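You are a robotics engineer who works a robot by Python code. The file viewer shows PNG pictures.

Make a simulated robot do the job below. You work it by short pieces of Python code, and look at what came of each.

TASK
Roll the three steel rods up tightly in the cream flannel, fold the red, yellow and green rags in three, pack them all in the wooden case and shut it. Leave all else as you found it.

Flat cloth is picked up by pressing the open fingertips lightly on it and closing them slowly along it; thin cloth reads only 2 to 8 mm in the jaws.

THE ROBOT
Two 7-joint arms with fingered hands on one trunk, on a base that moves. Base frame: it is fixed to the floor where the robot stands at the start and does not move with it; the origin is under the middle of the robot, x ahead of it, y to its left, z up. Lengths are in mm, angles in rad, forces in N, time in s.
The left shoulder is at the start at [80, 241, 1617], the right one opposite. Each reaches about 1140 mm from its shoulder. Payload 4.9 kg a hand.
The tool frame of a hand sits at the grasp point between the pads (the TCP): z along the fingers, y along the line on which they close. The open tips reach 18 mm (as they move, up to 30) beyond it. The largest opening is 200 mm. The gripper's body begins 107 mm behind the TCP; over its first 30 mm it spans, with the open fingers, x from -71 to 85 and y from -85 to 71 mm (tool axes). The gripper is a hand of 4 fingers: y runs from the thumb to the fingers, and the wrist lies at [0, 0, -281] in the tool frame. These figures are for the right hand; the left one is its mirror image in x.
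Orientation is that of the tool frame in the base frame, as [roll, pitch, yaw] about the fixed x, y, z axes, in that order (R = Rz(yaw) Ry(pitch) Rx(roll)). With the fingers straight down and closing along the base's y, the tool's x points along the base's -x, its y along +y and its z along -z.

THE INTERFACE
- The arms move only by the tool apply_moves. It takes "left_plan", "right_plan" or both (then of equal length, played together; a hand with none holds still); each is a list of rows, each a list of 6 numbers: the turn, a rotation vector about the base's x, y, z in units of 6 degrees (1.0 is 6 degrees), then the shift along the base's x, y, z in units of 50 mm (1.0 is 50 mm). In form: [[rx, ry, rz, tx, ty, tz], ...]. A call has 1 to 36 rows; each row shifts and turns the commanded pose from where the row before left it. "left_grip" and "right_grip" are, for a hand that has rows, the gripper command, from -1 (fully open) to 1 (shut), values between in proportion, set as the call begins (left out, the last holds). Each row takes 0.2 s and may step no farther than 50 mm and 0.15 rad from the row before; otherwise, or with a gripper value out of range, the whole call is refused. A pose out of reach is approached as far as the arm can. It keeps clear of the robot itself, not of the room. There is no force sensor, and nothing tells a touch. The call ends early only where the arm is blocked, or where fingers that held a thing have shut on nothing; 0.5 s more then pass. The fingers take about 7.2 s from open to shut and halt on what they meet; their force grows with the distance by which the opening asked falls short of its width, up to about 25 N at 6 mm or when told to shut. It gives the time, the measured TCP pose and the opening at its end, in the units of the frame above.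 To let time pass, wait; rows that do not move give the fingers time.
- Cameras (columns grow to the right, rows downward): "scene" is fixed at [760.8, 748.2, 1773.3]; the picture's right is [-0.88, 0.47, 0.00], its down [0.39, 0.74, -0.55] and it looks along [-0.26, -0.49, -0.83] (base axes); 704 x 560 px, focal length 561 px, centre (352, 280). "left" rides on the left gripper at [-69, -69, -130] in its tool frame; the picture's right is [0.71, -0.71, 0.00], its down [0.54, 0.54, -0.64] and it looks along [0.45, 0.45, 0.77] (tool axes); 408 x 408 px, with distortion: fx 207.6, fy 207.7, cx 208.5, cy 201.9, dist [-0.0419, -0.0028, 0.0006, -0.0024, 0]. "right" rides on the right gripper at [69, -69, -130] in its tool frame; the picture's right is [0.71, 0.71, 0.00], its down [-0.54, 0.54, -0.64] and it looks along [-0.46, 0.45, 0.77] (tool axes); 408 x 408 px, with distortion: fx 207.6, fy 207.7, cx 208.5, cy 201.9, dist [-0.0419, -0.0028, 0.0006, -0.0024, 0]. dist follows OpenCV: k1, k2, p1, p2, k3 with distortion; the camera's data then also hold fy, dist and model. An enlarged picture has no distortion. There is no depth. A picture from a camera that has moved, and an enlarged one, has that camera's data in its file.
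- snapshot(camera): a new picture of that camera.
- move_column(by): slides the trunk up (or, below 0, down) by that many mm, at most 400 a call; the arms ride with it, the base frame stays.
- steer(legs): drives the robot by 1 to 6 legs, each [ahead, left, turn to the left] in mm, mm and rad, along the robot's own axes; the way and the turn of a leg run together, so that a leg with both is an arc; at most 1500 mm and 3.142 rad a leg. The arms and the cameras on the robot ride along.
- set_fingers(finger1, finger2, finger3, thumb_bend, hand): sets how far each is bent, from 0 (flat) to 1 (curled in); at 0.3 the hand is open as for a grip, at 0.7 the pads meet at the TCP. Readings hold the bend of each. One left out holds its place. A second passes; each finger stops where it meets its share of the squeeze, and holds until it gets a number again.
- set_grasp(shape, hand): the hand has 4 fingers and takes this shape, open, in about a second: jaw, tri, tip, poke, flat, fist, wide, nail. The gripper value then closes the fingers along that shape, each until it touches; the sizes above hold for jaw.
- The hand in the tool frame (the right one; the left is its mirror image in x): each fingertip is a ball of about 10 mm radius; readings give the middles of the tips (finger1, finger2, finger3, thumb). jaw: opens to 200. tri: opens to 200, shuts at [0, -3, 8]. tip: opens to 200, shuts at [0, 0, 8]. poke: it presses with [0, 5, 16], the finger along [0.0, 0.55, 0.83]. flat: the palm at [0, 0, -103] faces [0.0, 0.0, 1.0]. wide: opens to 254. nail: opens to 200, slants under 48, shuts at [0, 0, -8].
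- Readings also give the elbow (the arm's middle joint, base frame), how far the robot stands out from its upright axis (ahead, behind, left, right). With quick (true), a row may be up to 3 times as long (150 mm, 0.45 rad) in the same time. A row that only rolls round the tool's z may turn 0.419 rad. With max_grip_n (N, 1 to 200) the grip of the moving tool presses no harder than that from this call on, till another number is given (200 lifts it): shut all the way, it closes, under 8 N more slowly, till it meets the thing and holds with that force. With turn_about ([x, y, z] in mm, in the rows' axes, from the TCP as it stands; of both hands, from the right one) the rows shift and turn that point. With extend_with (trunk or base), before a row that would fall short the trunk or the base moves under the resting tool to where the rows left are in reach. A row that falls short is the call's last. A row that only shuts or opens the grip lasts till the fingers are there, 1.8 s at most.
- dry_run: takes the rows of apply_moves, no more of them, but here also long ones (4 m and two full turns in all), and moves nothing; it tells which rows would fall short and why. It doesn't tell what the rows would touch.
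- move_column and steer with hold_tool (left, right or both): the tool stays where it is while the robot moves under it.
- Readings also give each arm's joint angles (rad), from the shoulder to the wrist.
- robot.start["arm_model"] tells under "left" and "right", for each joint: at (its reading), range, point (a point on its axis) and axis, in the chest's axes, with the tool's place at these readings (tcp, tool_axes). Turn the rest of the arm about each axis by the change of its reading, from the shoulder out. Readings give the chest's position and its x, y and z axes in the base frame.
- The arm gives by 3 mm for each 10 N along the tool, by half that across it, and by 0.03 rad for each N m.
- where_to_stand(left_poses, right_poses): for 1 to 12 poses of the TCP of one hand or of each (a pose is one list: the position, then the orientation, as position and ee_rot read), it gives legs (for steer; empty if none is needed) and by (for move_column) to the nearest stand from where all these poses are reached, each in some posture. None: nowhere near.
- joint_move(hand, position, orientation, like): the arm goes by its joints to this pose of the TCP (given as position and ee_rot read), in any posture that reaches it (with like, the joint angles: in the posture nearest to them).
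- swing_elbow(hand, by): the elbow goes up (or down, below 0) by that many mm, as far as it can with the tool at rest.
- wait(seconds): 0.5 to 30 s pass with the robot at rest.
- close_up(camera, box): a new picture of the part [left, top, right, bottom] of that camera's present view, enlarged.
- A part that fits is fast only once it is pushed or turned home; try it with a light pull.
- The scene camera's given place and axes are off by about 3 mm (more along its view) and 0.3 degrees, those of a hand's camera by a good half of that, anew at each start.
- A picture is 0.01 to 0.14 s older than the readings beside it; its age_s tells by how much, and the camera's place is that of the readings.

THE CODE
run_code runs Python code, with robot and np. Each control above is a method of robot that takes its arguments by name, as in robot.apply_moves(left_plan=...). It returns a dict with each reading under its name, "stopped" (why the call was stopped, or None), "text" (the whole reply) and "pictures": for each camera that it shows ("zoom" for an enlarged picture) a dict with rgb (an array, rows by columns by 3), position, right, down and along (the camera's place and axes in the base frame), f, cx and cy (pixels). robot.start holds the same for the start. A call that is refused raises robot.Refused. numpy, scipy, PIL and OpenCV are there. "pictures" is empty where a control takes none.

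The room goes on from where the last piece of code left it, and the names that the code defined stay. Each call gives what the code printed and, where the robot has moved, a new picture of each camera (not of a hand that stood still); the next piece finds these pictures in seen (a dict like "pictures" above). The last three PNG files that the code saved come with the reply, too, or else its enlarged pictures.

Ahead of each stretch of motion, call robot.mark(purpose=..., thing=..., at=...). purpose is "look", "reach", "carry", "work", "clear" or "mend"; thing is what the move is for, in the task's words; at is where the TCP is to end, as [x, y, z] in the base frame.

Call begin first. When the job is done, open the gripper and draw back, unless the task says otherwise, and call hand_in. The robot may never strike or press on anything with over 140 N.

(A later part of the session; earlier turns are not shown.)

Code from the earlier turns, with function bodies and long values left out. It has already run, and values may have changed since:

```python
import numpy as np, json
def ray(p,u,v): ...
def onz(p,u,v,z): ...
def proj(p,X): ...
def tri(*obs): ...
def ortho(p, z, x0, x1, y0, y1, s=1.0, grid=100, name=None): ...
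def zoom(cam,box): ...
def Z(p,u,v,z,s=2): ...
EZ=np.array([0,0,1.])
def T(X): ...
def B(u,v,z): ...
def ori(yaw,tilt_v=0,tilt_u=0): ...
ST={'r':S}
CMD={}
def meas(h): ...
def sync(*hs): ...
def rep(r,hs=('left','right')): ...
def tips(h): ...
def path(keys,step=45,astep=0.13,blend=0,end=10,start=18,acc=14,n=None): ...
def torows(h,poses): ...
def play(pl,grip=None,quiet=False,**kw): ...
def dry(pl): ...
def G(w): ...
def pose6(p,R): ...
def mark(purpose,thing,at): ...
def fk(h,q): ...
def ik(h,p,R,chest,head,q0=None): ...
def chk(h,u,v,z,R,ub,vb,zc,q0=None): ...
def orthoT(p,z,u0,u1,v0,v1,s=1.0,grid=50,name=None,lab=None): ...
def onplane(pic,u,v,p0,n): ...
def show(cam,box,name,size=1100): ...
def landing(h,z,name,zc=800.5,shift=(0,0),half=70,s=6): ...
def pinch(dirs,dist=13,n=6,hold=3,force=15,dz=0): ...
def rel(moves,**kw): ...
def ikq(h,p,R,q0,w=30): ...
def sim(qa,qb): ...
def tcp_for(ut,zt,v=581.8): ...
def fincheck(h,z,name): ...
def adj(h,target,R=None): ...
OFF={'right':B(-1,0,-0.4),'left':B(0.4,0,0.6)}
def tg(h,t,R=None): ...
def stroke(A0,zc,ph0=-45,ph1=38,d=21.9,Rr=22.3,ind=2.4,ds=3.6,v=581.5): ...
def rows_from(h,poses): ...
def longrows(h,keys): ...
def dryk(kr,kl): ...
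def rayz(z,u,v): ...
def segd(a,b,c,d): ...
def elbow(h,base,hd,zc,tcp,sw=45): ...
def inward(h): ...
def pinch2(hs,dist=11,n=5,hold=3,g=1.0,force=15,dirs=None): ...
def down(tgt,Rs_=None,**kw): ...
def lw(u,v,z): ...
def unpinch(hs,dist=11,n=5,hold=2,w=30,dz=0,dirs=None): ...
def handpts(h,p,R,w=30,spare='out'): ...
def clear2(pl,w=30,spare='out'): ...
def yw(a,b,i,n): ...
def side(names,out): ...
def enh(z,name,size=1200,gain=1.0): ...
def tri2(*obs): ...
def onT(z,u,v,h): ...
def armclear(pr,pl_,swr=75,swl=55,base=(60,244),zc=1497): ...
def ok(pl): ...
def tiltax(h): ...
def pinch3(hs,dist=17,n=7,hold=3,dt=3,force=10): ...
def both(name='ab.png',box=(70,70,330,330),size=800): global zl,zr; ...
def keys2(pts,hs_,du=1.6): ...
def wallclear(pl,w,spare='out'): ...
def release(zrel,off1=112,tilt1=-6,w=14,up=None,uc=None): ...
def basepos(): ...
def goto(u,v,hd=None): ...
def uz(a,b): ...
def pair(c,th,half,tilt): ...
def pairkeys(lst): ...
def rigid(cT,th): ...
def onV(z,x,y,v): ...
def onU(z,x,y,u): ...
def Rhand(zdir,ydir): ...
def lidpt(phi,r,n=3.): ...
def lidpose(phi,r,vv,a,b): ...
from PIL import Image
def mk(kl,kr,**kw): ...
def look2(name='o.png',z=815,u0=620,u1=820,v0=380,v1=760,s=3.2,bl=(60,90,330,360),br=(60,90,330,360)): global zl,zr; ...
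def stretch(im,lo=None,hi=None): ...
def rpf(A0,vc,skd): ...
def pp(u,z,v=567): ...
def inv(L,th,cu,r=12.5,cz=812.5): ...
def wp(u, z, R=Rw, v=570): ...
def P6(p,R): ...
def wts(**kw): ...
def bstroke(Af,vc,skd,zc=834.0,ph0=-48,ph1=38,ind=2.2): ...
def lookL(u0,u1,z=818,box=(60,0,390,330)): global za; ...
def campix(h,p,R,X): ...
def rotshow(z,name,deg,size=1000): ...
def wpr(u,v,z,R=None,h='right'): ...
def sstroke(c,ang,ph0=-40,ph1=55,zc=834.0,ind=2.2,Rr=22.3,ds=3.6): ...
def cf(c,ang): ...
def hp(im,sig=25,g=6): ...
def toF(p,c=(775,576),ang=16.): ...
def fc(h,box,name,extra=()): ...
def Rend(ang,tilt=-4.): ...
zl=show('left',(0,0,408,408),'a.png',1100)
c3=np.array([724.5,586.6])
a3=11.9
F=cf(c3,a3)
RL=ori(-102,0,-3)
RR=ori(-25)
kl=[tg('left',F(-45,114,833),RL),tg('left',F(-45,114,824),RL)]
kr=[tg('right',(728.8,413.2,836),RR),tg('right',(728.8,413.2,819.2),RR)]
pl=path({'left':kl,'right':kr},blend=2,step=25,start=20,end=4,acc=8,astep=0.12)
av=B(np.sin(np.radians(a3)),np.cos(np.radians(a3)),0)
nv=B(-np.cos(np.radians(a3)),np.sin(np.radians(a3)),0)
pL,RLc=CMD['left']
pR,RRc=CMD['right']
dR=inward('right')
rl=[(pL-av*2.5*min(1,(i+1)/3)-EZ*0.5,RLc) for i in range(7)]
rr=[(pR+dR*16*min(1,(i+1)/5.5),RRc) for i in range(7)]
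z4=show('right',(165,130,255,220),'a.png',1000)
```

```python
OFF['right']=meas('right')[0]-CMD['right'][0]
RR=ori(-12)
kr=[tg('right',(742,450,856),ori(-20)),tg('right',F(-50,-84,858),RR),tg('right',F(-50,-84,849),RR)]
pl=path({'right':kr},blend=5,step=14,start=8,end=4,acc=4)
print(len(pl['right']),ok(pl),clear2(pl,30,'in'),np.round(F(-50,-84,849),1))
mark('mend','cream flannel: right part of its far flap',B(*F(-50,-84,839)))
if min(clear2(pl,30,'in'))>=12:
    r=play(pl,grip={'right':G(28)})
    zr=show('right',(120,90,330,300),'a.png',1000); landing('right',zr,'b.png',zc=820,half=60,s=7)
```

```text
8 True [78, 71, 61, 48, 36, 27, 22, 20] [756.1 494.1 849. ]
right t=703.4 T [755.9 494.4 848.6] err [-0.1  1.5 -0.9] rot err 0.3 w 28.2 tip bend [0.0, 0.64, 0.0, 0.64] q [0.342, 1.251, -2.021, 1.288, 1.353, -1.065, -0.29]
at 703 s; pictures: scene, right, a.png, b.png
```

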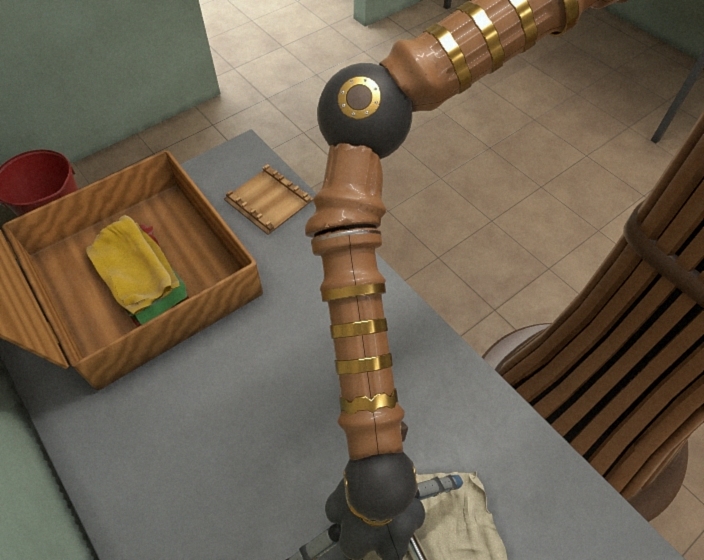

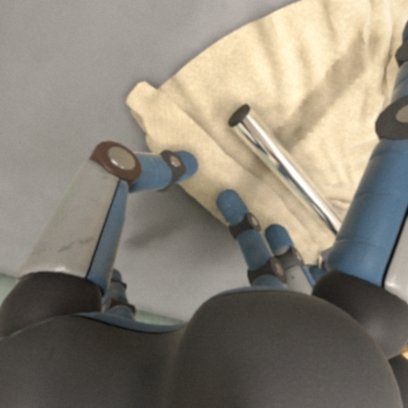

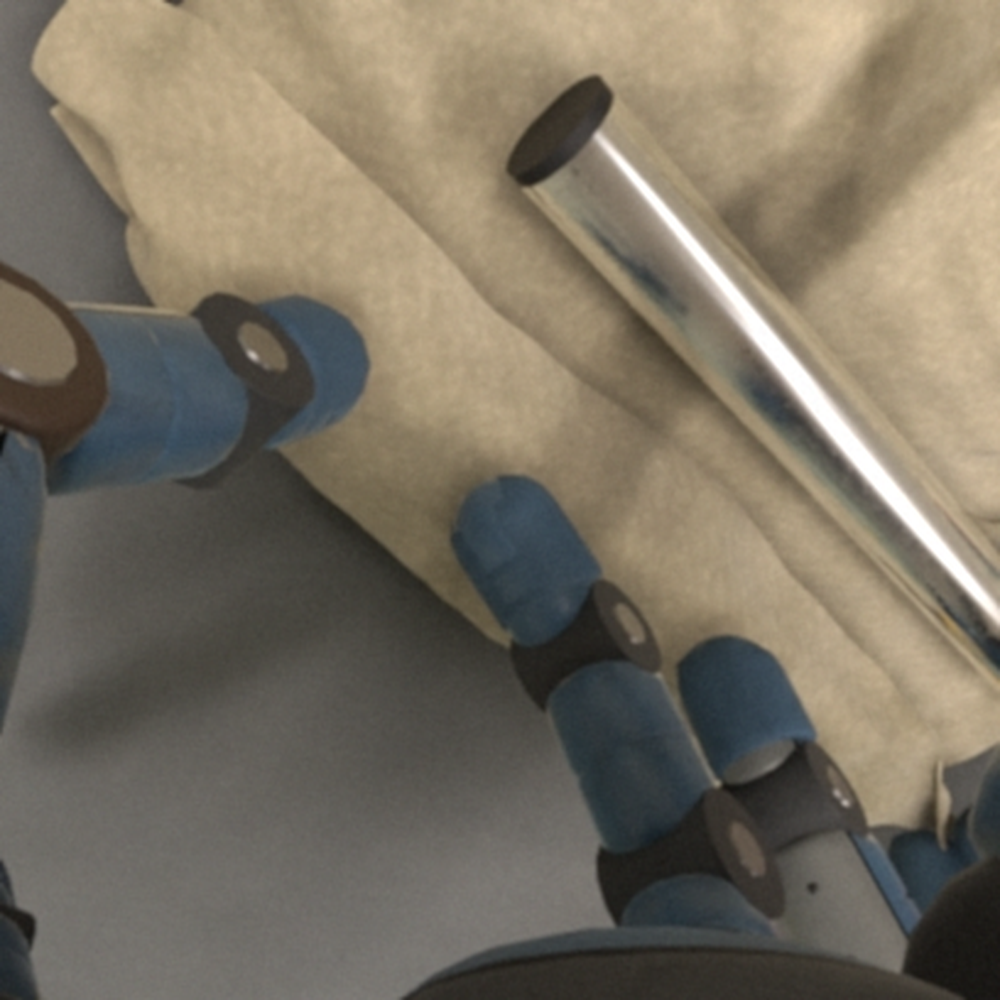

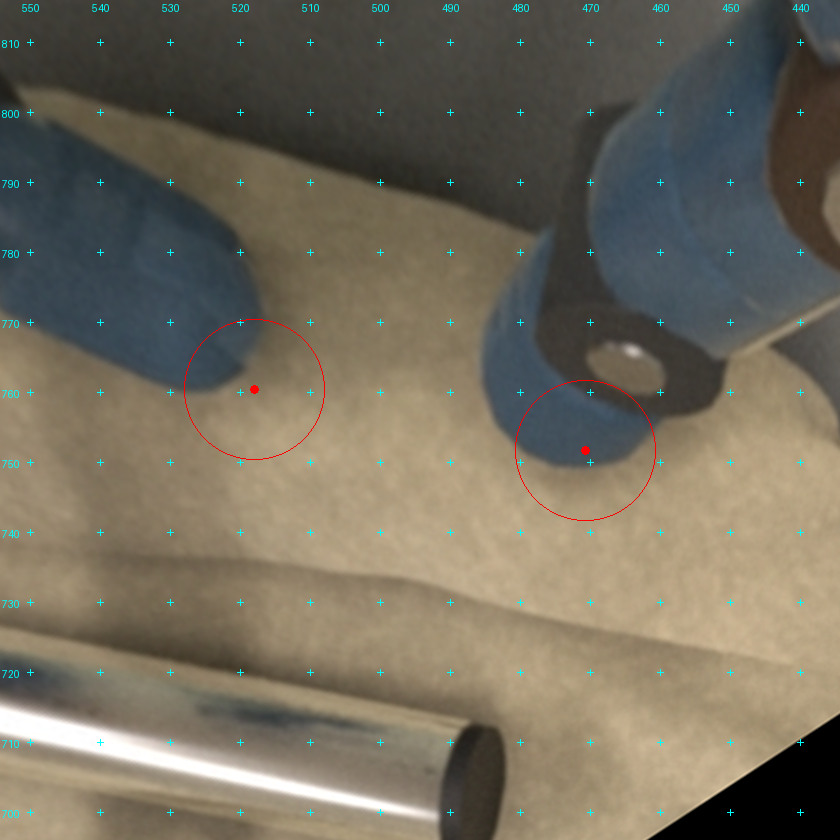

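```python
OFF['right']=meas('right')[0]-CMD['right'][0]
r=play(path({'right':[tg('right',F(-50.5,-84,839.0),RR)]},n=3,step=6,start=5,end=2,acc=2))
print(np.round(tips('right')[[1,3]],1))
pR,RRc=CMD['right'];dR=inward('right')
rr=[(pR+dR*1*min(1,(i+1)/5),RRc) for i in range(7)]
for z,o in ((2,0),(6,-1),(11,-2),(15,-2)):
    rr.append((rr[6][0]+EZ*z+nv*o-av*z*0.4,RRc))
r=play({'right':rr},grip={'right':1.0},max_grip_n=14)
both('ab.png',box=(70,60,350,340),size=800)
```

```text
right t=704.5 T [756.8 495.  840.2] err [0.1 2.5 0.3] rot err 0.1 w 28.5 tip bend [0.0, 0.65, 0.0, 0.64] q [0.335, 1.237, -2.019, 1.265, 1.347, -1.056, -0.302]
[[761.6 517.5 832.7]
 [752.6 471.3 832.3]]
right t=708.8 T [757.5 488.7 854.1] err [-0.1  1.5 -0.8] rot err 0.1 w 5.8 tip bend [0.26, 0.72, 0.26, 0.66] q [0.353, 1.267, -2.03, 1.302, 1.361, -1.061, -0.293]
at 709 s; pictures: scene, right, ab.png
```

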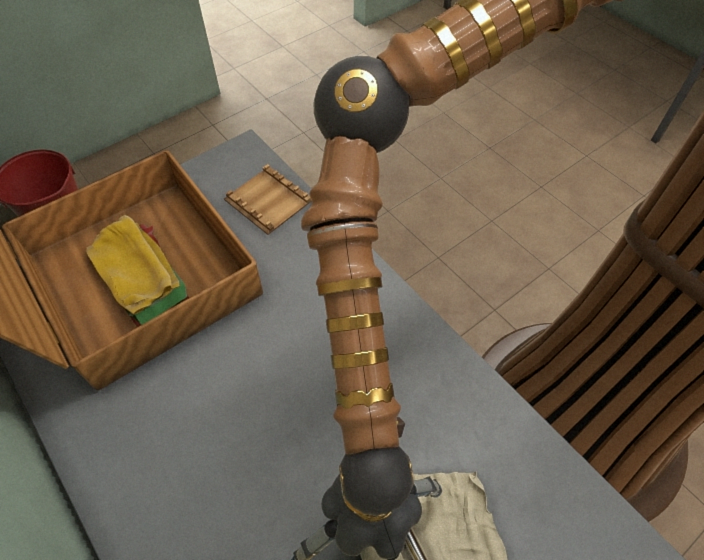

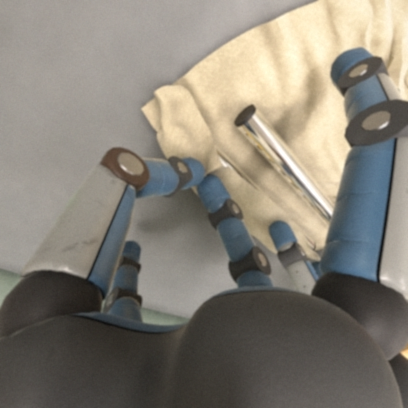

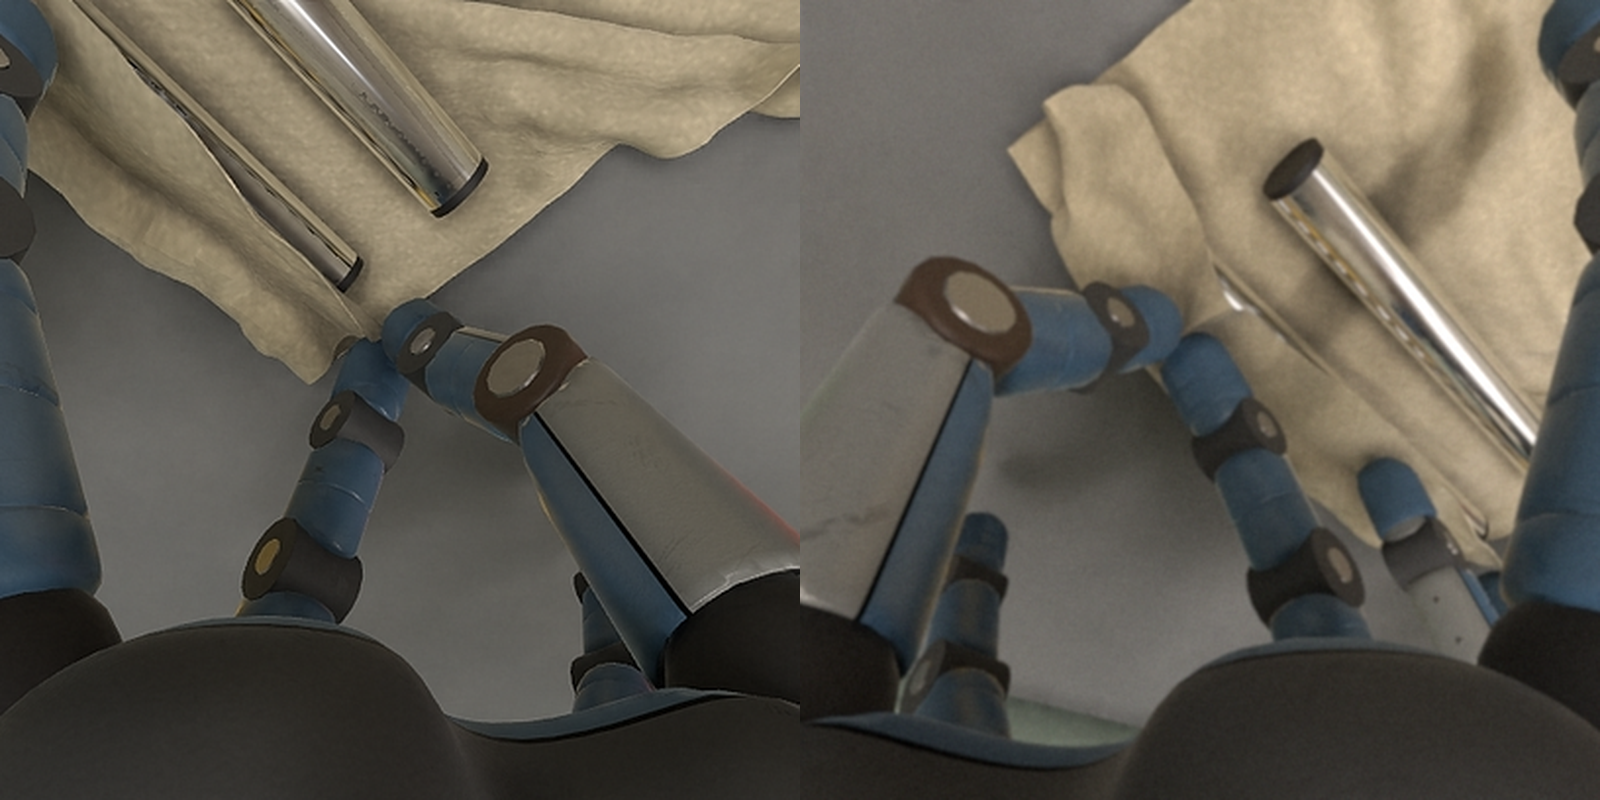

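```python
za=show('left',(150,100,250,200),'a.png',1000); zb=show('right',(170,95,290,215),'b.png',1000)
a=orthoT(zoom('left',(40,0,300,260)),812.3,700,840,560,720,s=5,grid=10); stretch(a).save('c.png')
```

```text
at 709 s; pictures: a.png, b.png, c.png
```

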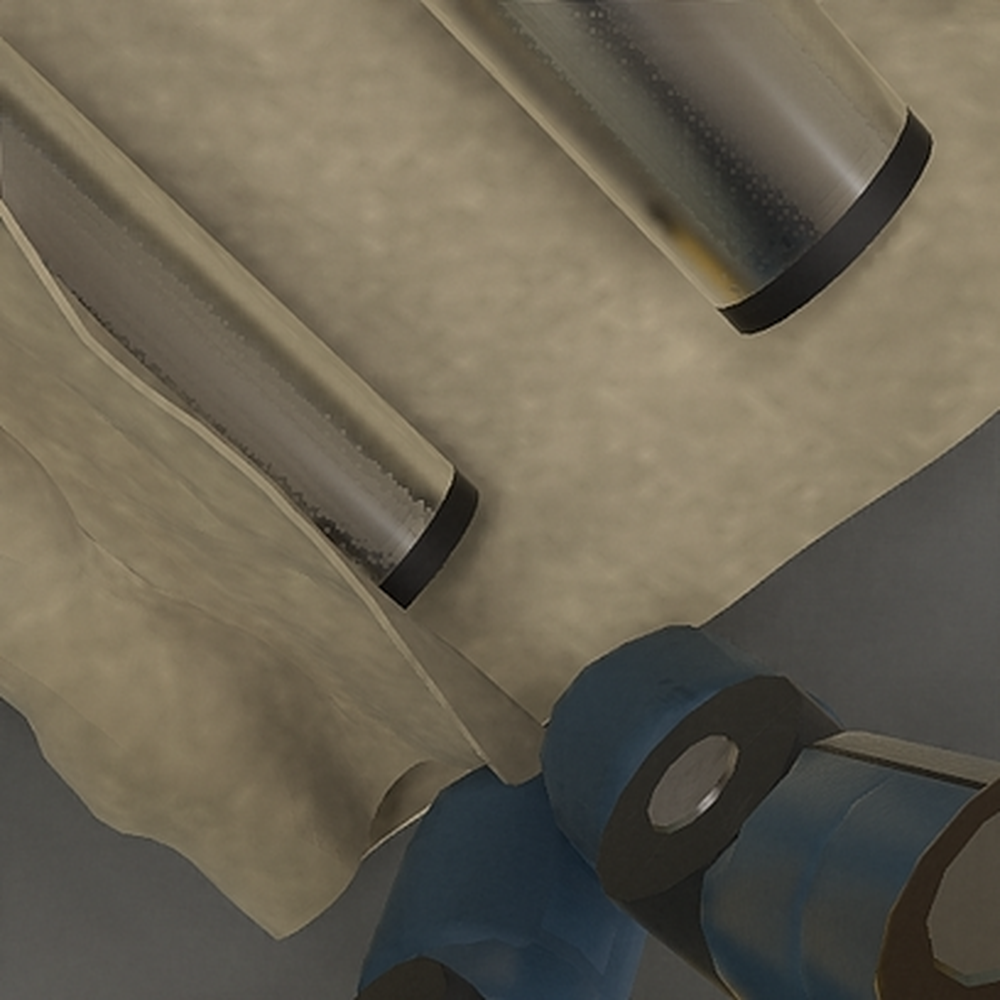

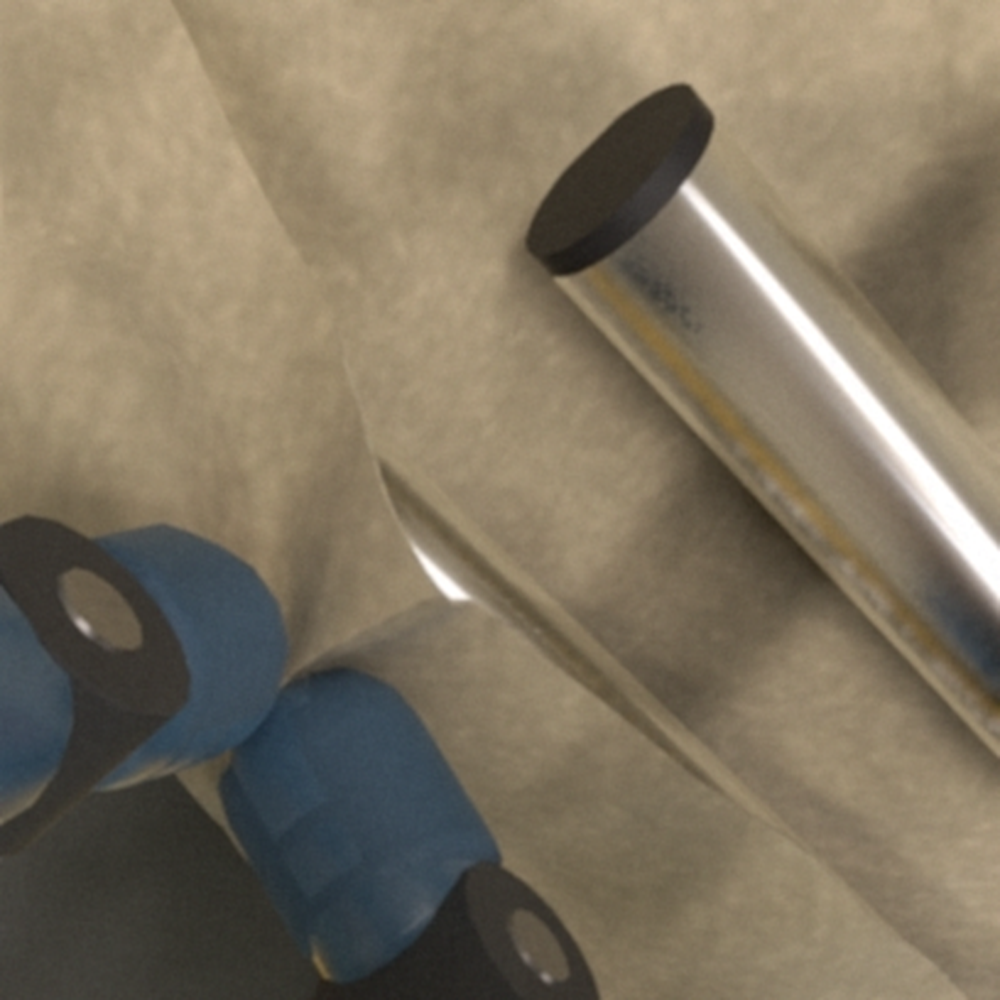

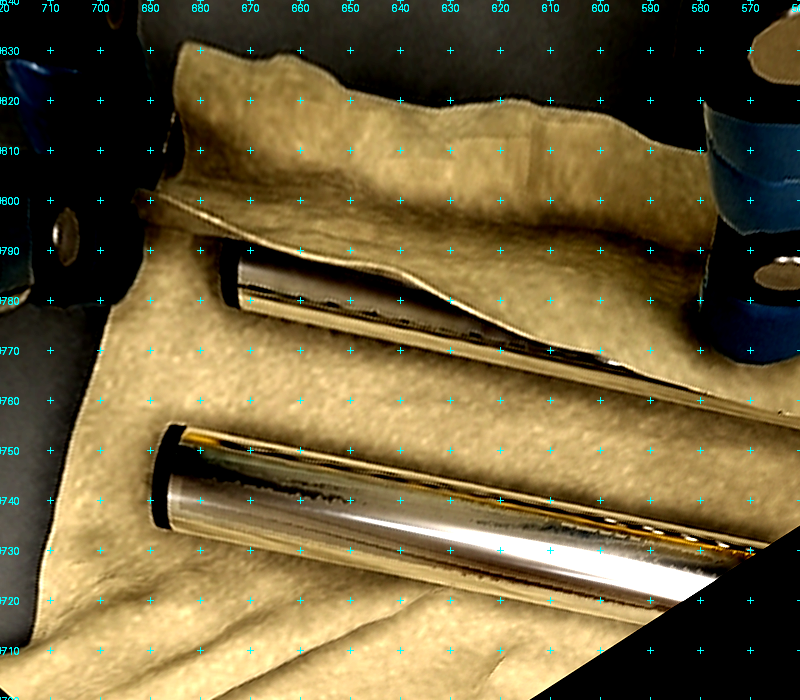

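```python
for h in ('left','right'): OFF[h]=meas(h)[0]-CMD[h][0]
print(toF(T(meas('left')[0]),c3,a3),toF(T(meas('right')[0]),c3,a3))
kl=[tg('left',F(-30,122,856),ori(-115,0,-3)),tg('left',F(-10,125,860),ori(-138,0,-2)),tg('left',F(6,126,860),ori(-150))]
kr=[tg('right',F(-48,-92,856),RR),tg('right',F(-41,-94,858),RR),tg('right',F(-28,-95,858),RR)]
pl=path({'left':kl,'right':kr},blend=5,step=30,start=12,end=10,acc=8,astep=0.1)
print(len(pl['left']),ok(pl),clear2(pl,4,'in'))
mark('mend','cream flannel: lay its far flap over all three rods',pl['left'][-1][0])
r=play(pl)
both('ab.png',box=(50,50,350,350),size=800)
```

```text
[-41.2 118.5] [-52.5 -89. ]
11 True [37, 41, 49, 59, 70, 82, 94, 99, 95, 93, 92]
left t=711.5 T [744.6 708.8 860.2] err [ 1.1 -1.4 -1.8] rot err 0.4 w 0.0 tip bend [0.26, 0.67, 0.26, 0.7] q [0.606, 1.232, -1.998, 1.445, 1.253, -1.122, -0.049]
right t=711.5 T [732.3 490.7 858.4] err [-0.1  4.3 -0.4] rot err 0.3 w 5.2 tip bend [0.26, 0.72, 0.26, 0.66] q [0.389, 1.274, -2.042, 1.4, 1.321, -1.066, -0.222]
at 712 s; pictures: scene, right, left, ab.png
```

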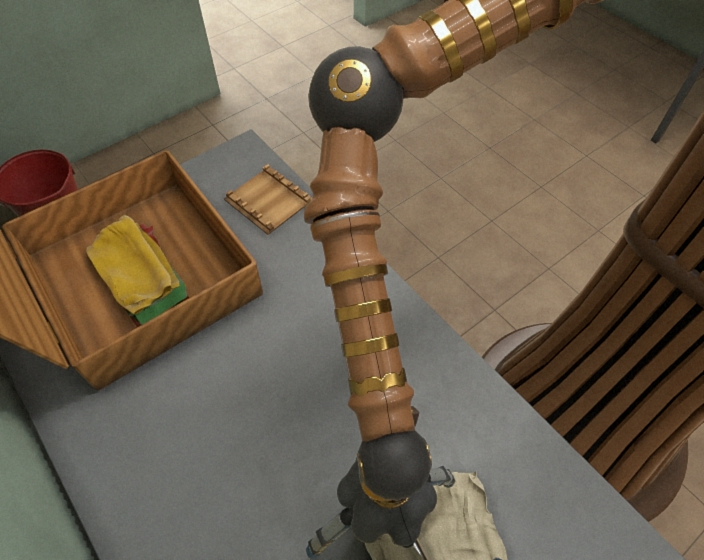

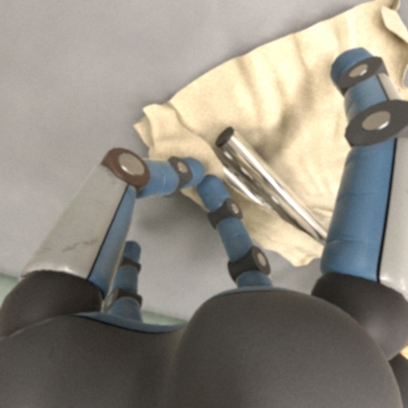

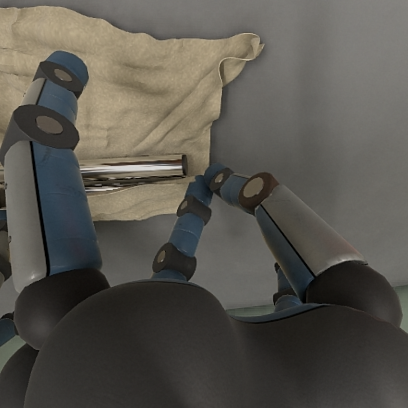

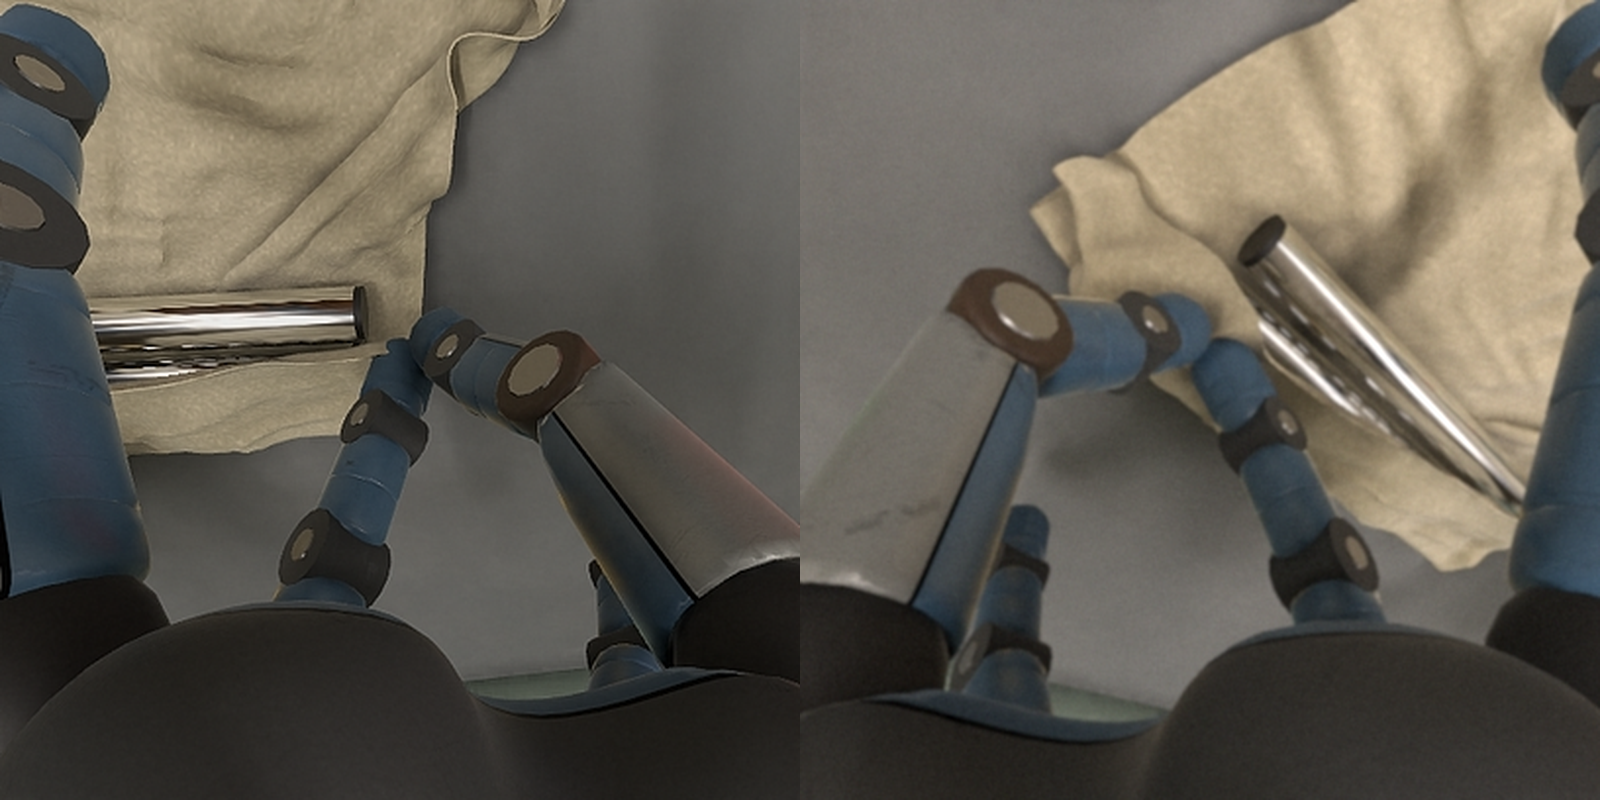

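```python
za=show('left',(70,130,230,240),'a.png',1200); zb=show('right',(130,90,330,290),'b.png',1000)
a=orthoT(zb,812.3,670,820,400,700,s=4.2,grid=10); stretch(a).save('c.png')
```

```text
at 712 s; pictures: a.png, b.png, c.png
```

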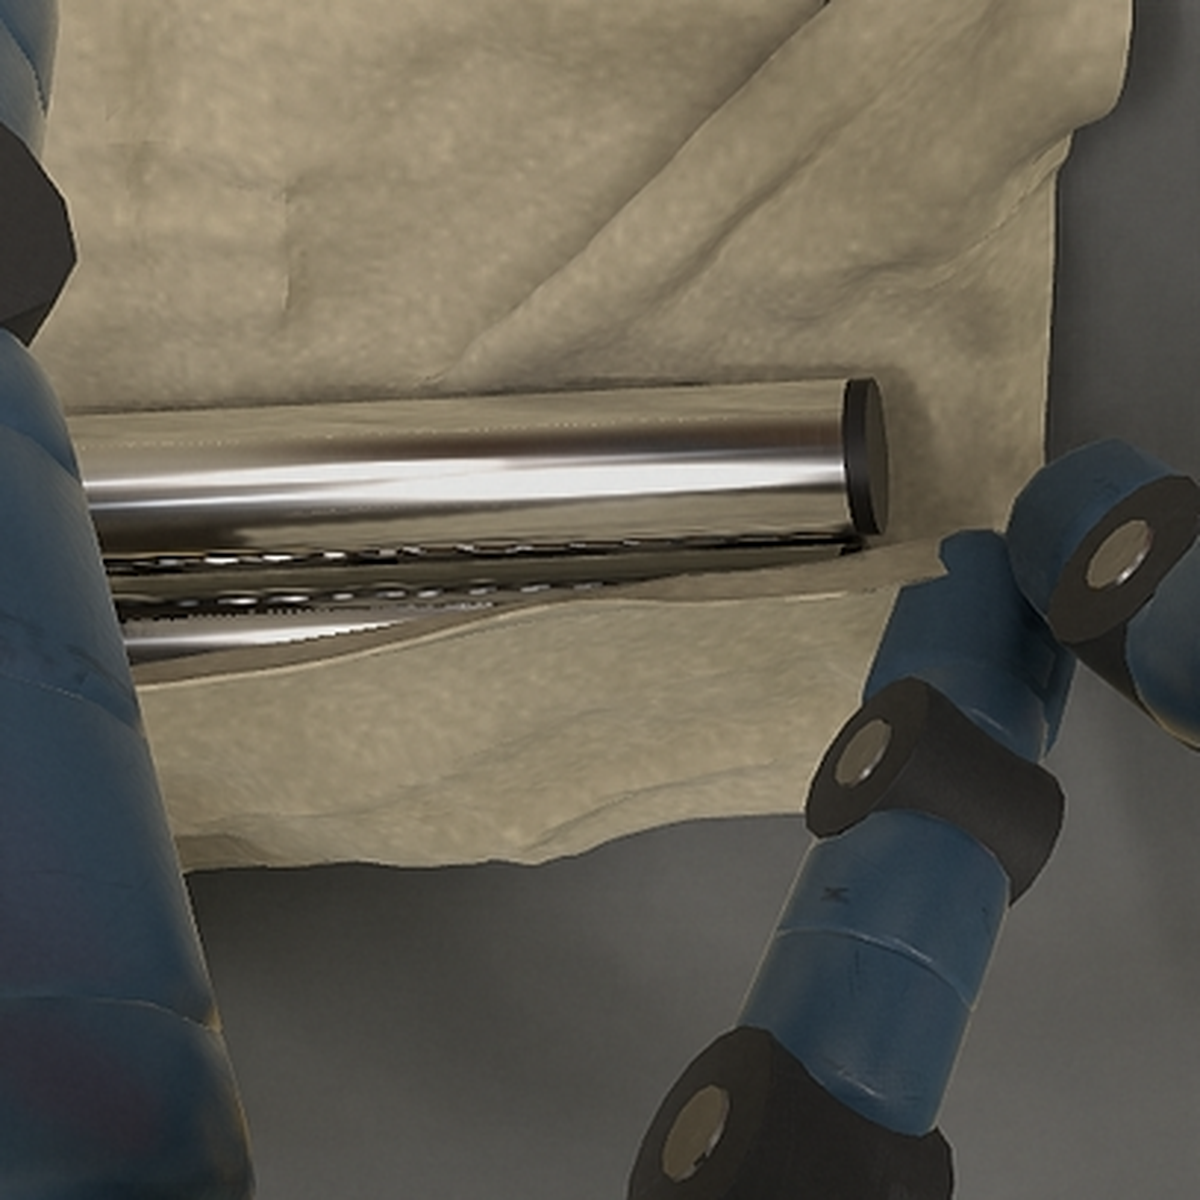

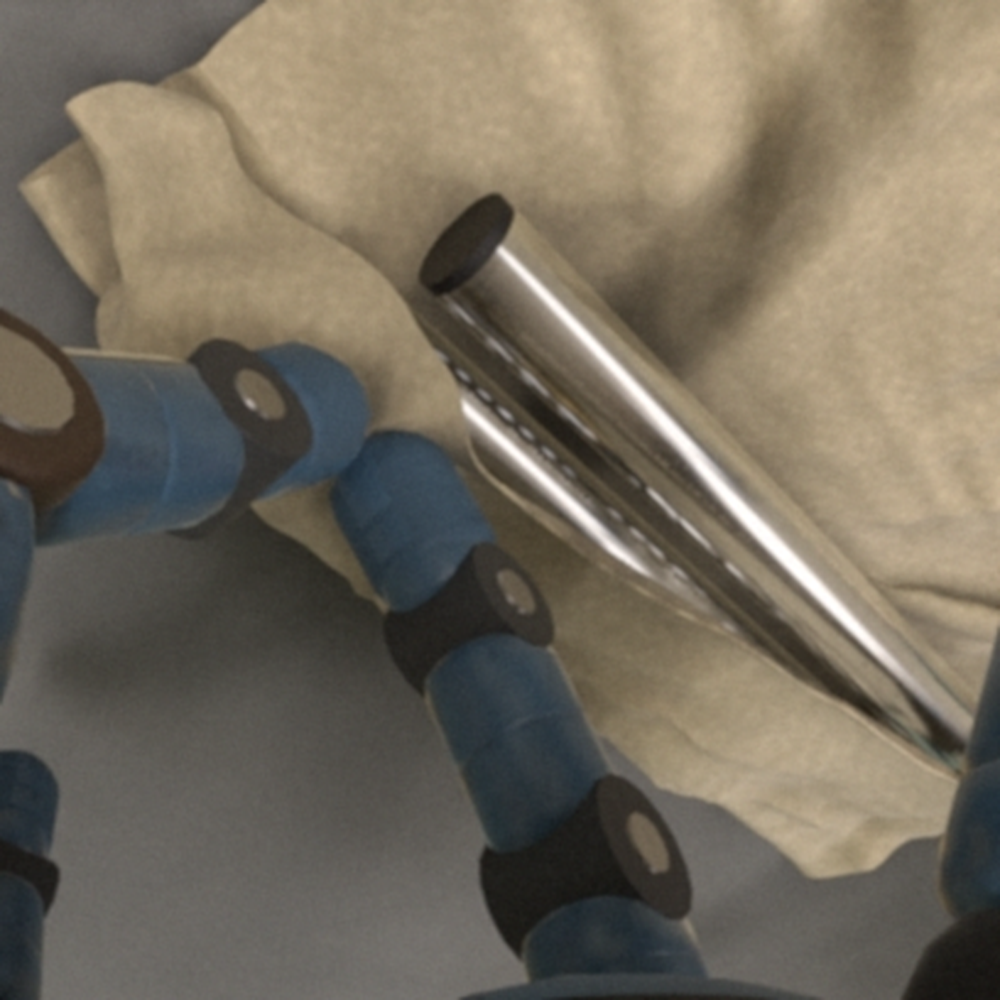

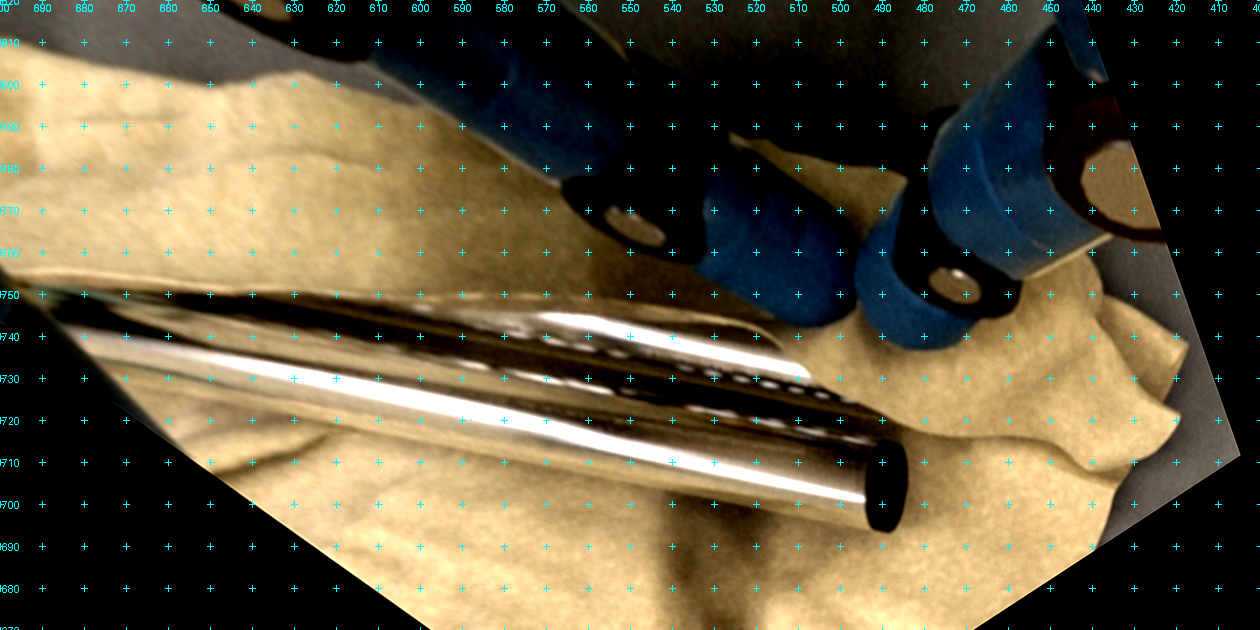

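```python
kl=[tg('left',F(20,122,854),ori(-158)),tg('left',F(31,121,844),ori(-166)),tg('left',F(35,121,834),ori(-172))]
kr=[tg('right',F(-11,-92,857),RR),tg('right',F(4,-92,851),RR),tg('right',F(12,-92,843),RR)]
pl=path({'left':kl,'right':kr},blend=4,step=16,start=8,end=5,acc=4,astep=0.09)
print(len(pl['left']),ok(pl),min(clear2(pl,4,'in')))
r=play(pl)
both('ab.png',box=(50,50,350,350),size=800)
a=orthoT(zr,815,660,820,400,720,s=4,grid=10); b=orthoT(zl,815,660,820,400,720,s=4,grid=10)
im=Image.new('RGB',(a.size[0],a.size[1]*2));im.paste(a,(0,0));im.paste(b,(0,a.size[1]));im.save('o.png')
```

```text
7 True 76
left t=713.3 T [715.3 711.4 834.2] err [ 1.2  0.1 -1.8] rot err 0.2 w 0.0 tip bend [0.26, 0.67, 0.26, 0.7] q [0.618, 1.234, -2.082, 1.485, 1.227, -1.056, -0.377]
right t=713.3 T [694.  501.1 843.7] err [ 0.1  3.6 -0.1] rot err 0.1 w 5.2 tip bend [0.26, 0.72, 0.26, 0.66] q [0.394, 1.258, -2.082, 1.478, 1.257, -1.054, -0.117]
at 713 s; pictures: scene, right, left, ab.png, o.png
```

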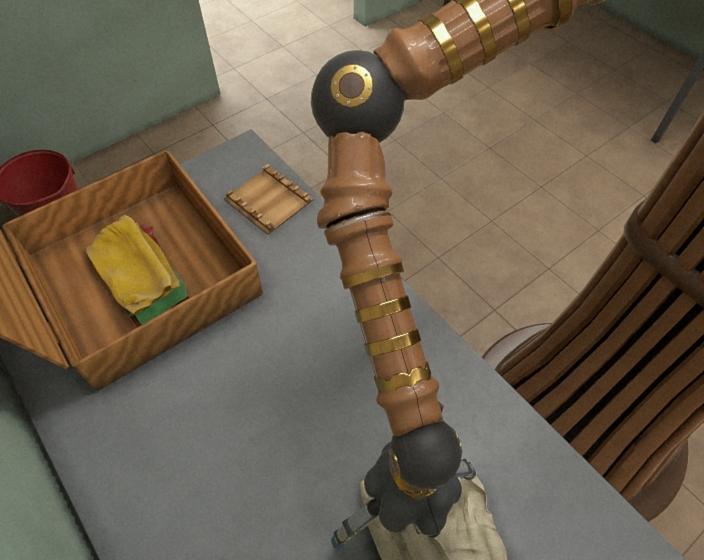

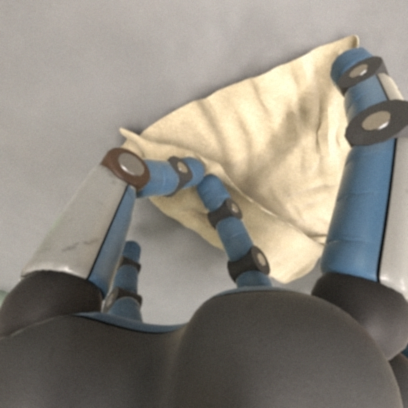

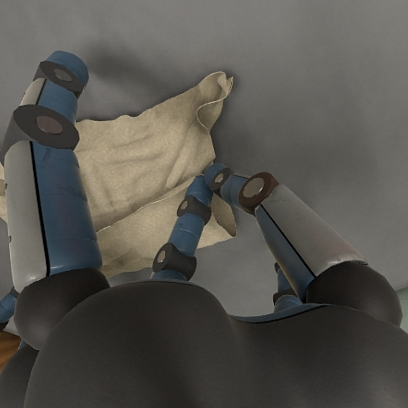

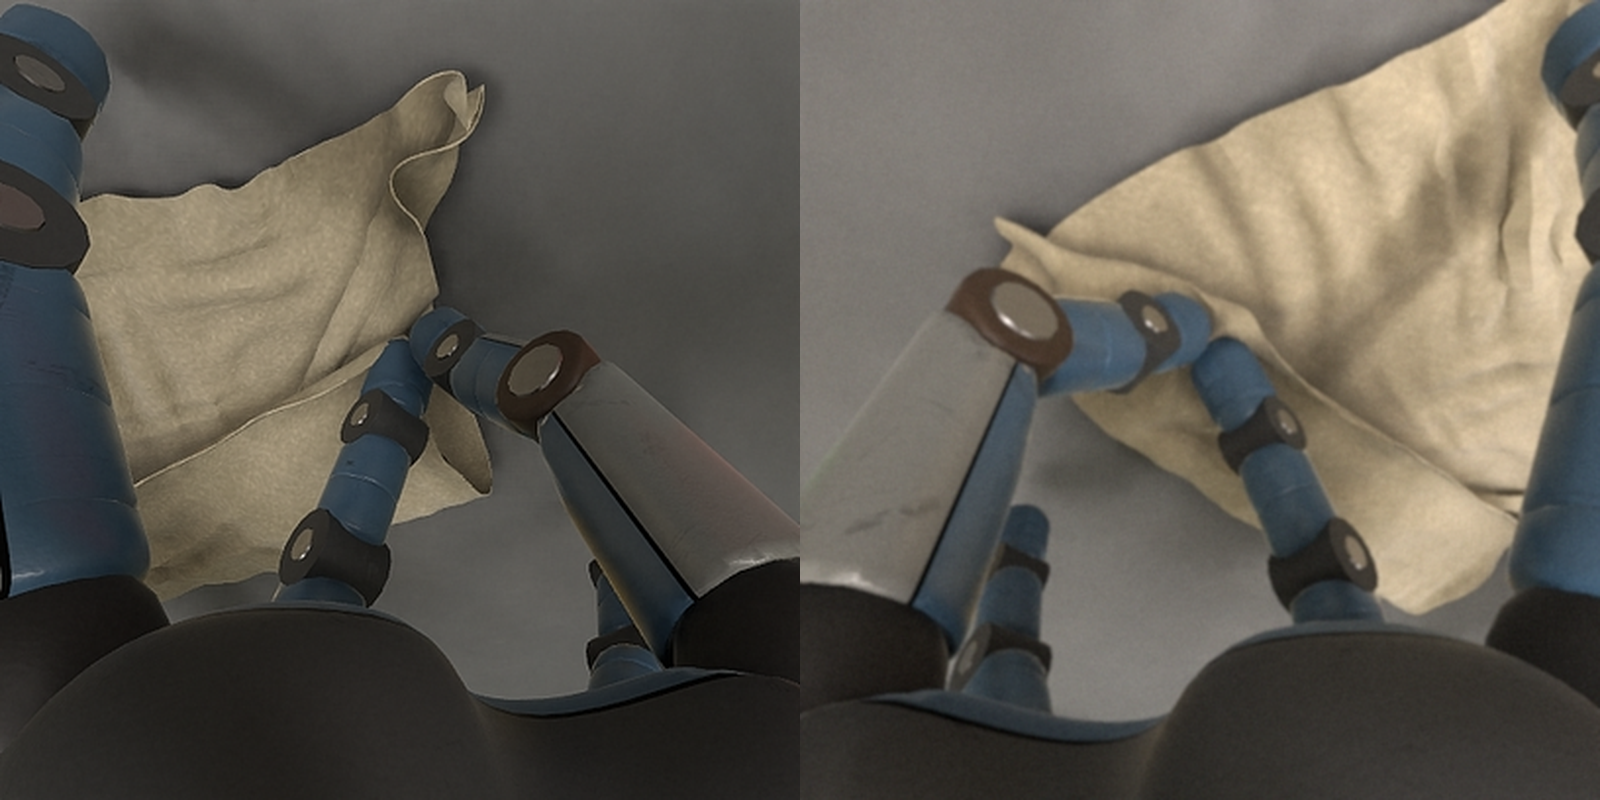

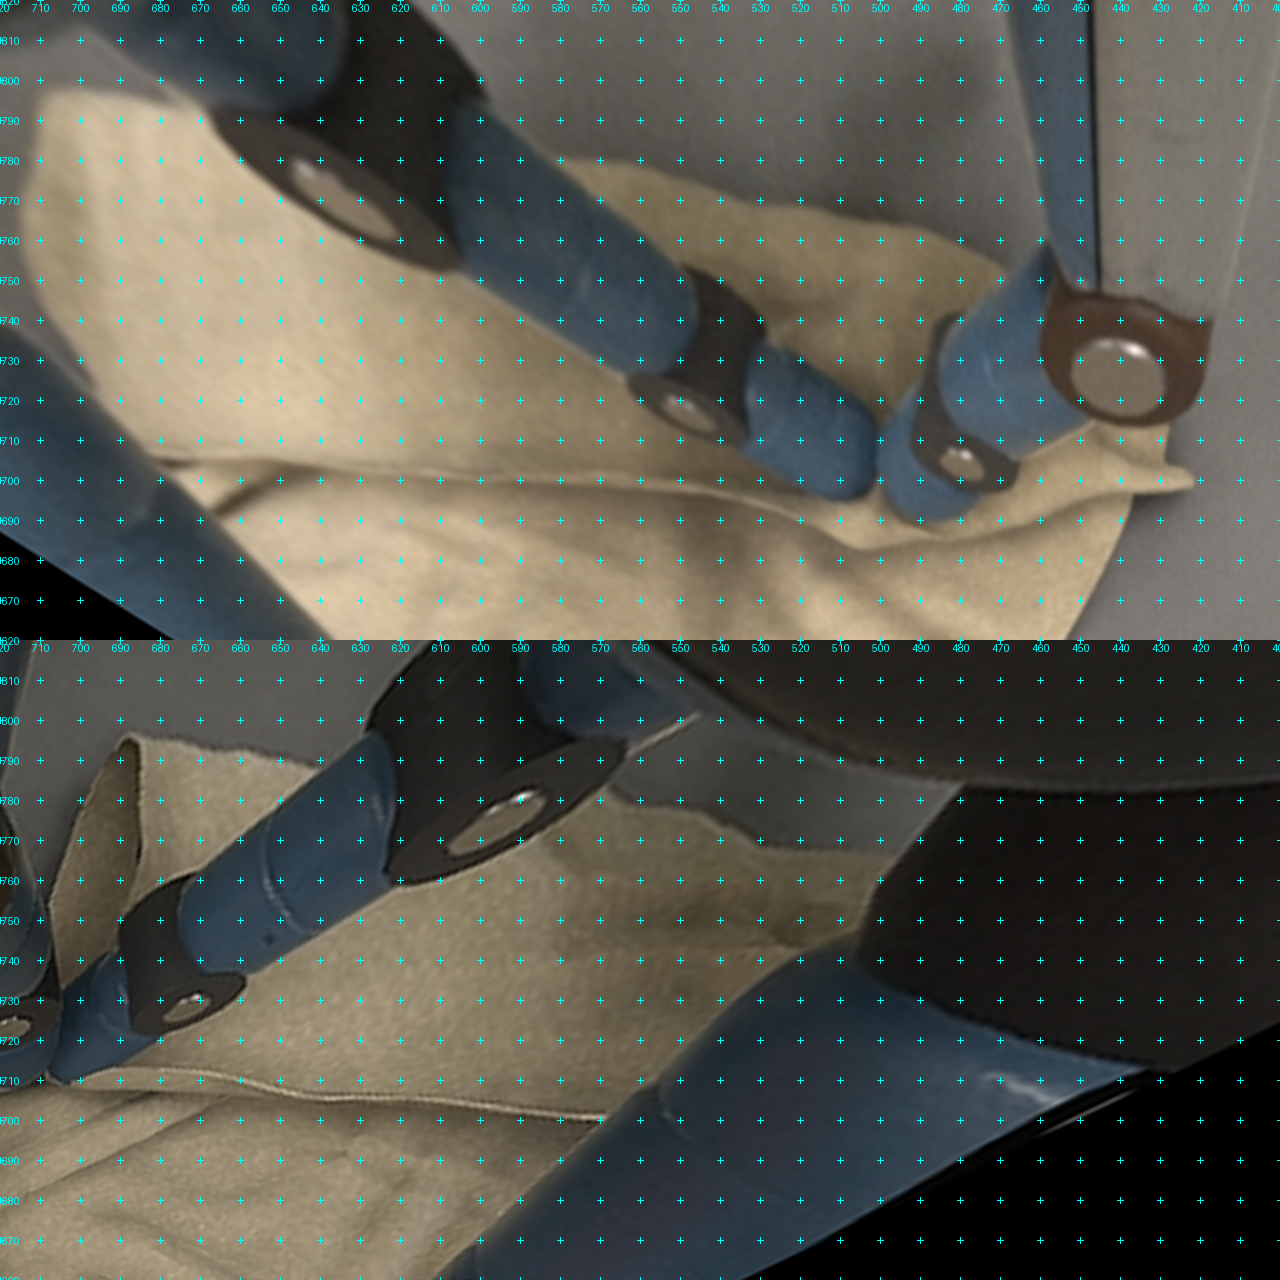

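```python
import inspect, linecache
both('ab.png',(20,20,388,388),800)
z=show('scene',(0,150,352,430),'sc.png',1100)
print(tips('left').round(1)); print(tips('right').round(1))
print(T(meas('left')[0]).round(1),T(meas('right')[0]).round(1))
print(ST['r']['text'][:1500])
```

```text
[[600.6 695.6 828.9]
 [715.1 703.9 821.9]
 [830.2 727.8 827.6]
 [714.3 719.3 823.3]]
[[580.6 525.4 837.9]
 [694.2 502.  837.3]
 [807.1 476.3 837.7]
 [690.8 484.  837.1]]
[715.3 711.4 834.2] [694.  501.1 843.7]
t: 713.3
left_position: [582.0, 824.0, 834.2]
left_ee_rot: [3.138, 0.0, 0.312]
left_grip_width: 0.0
left_shape: tip
left_bend: [0.26, 0.67, 0.26, 0.7]
left_fingertips: [[-115.8, -0.3, 5.3], [-1.2, 7.4, 12.3], [116.1, -0.4, 6.6], [0.1, -8.0, 10.9]]
left_joint angles: [0.618, 1.234, -2.082, 1.485, 1.227, -1.056, -0.377]
left_elbow: [320.0, 1071.0, 1332.0]
right_position: [597.3, 613.2, 843.7]
right_ee_rot: [3.142, 0.0, 3.107]
right_grip_width: 5.2
right_shape: tip
right_bend: [0.26, 0.72, 0.26, 0.66]
right_fingertips: [[116.0, 0.4, 5.8], [0.0, 0.9, 6.4], [-115.8, -0.9, 6.0], [-0.4, -17.4, 6.6]]
right_joint angles: [0.394, 1.258, -2.082, 1.478, 1.257, -1.054, -0.117]
right_elbow: [498.0, 269.0, 1342.0]
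left joints allow a turn about the tool's z of: [2.618, -4.014]
right joints allow a turn about the tool's z of: [3.665, -2.793]
trunk travel left (down, up): [-517.0, 323.0]
robot x, y, heading: [-38.5, 550.8, 0.166]
stands out: [780.0, 300.0, 540.0, 460.0]
chest position: [-30.1, 553.6, 1498.7]
chest axes: [[0.9859, 0.1672, -0.0052], [-0.1672, 0.9859, -0.0006], [0.0051, 0.0014, 1.0]]
at 713 s; pictures: ab.png, sc.png
```

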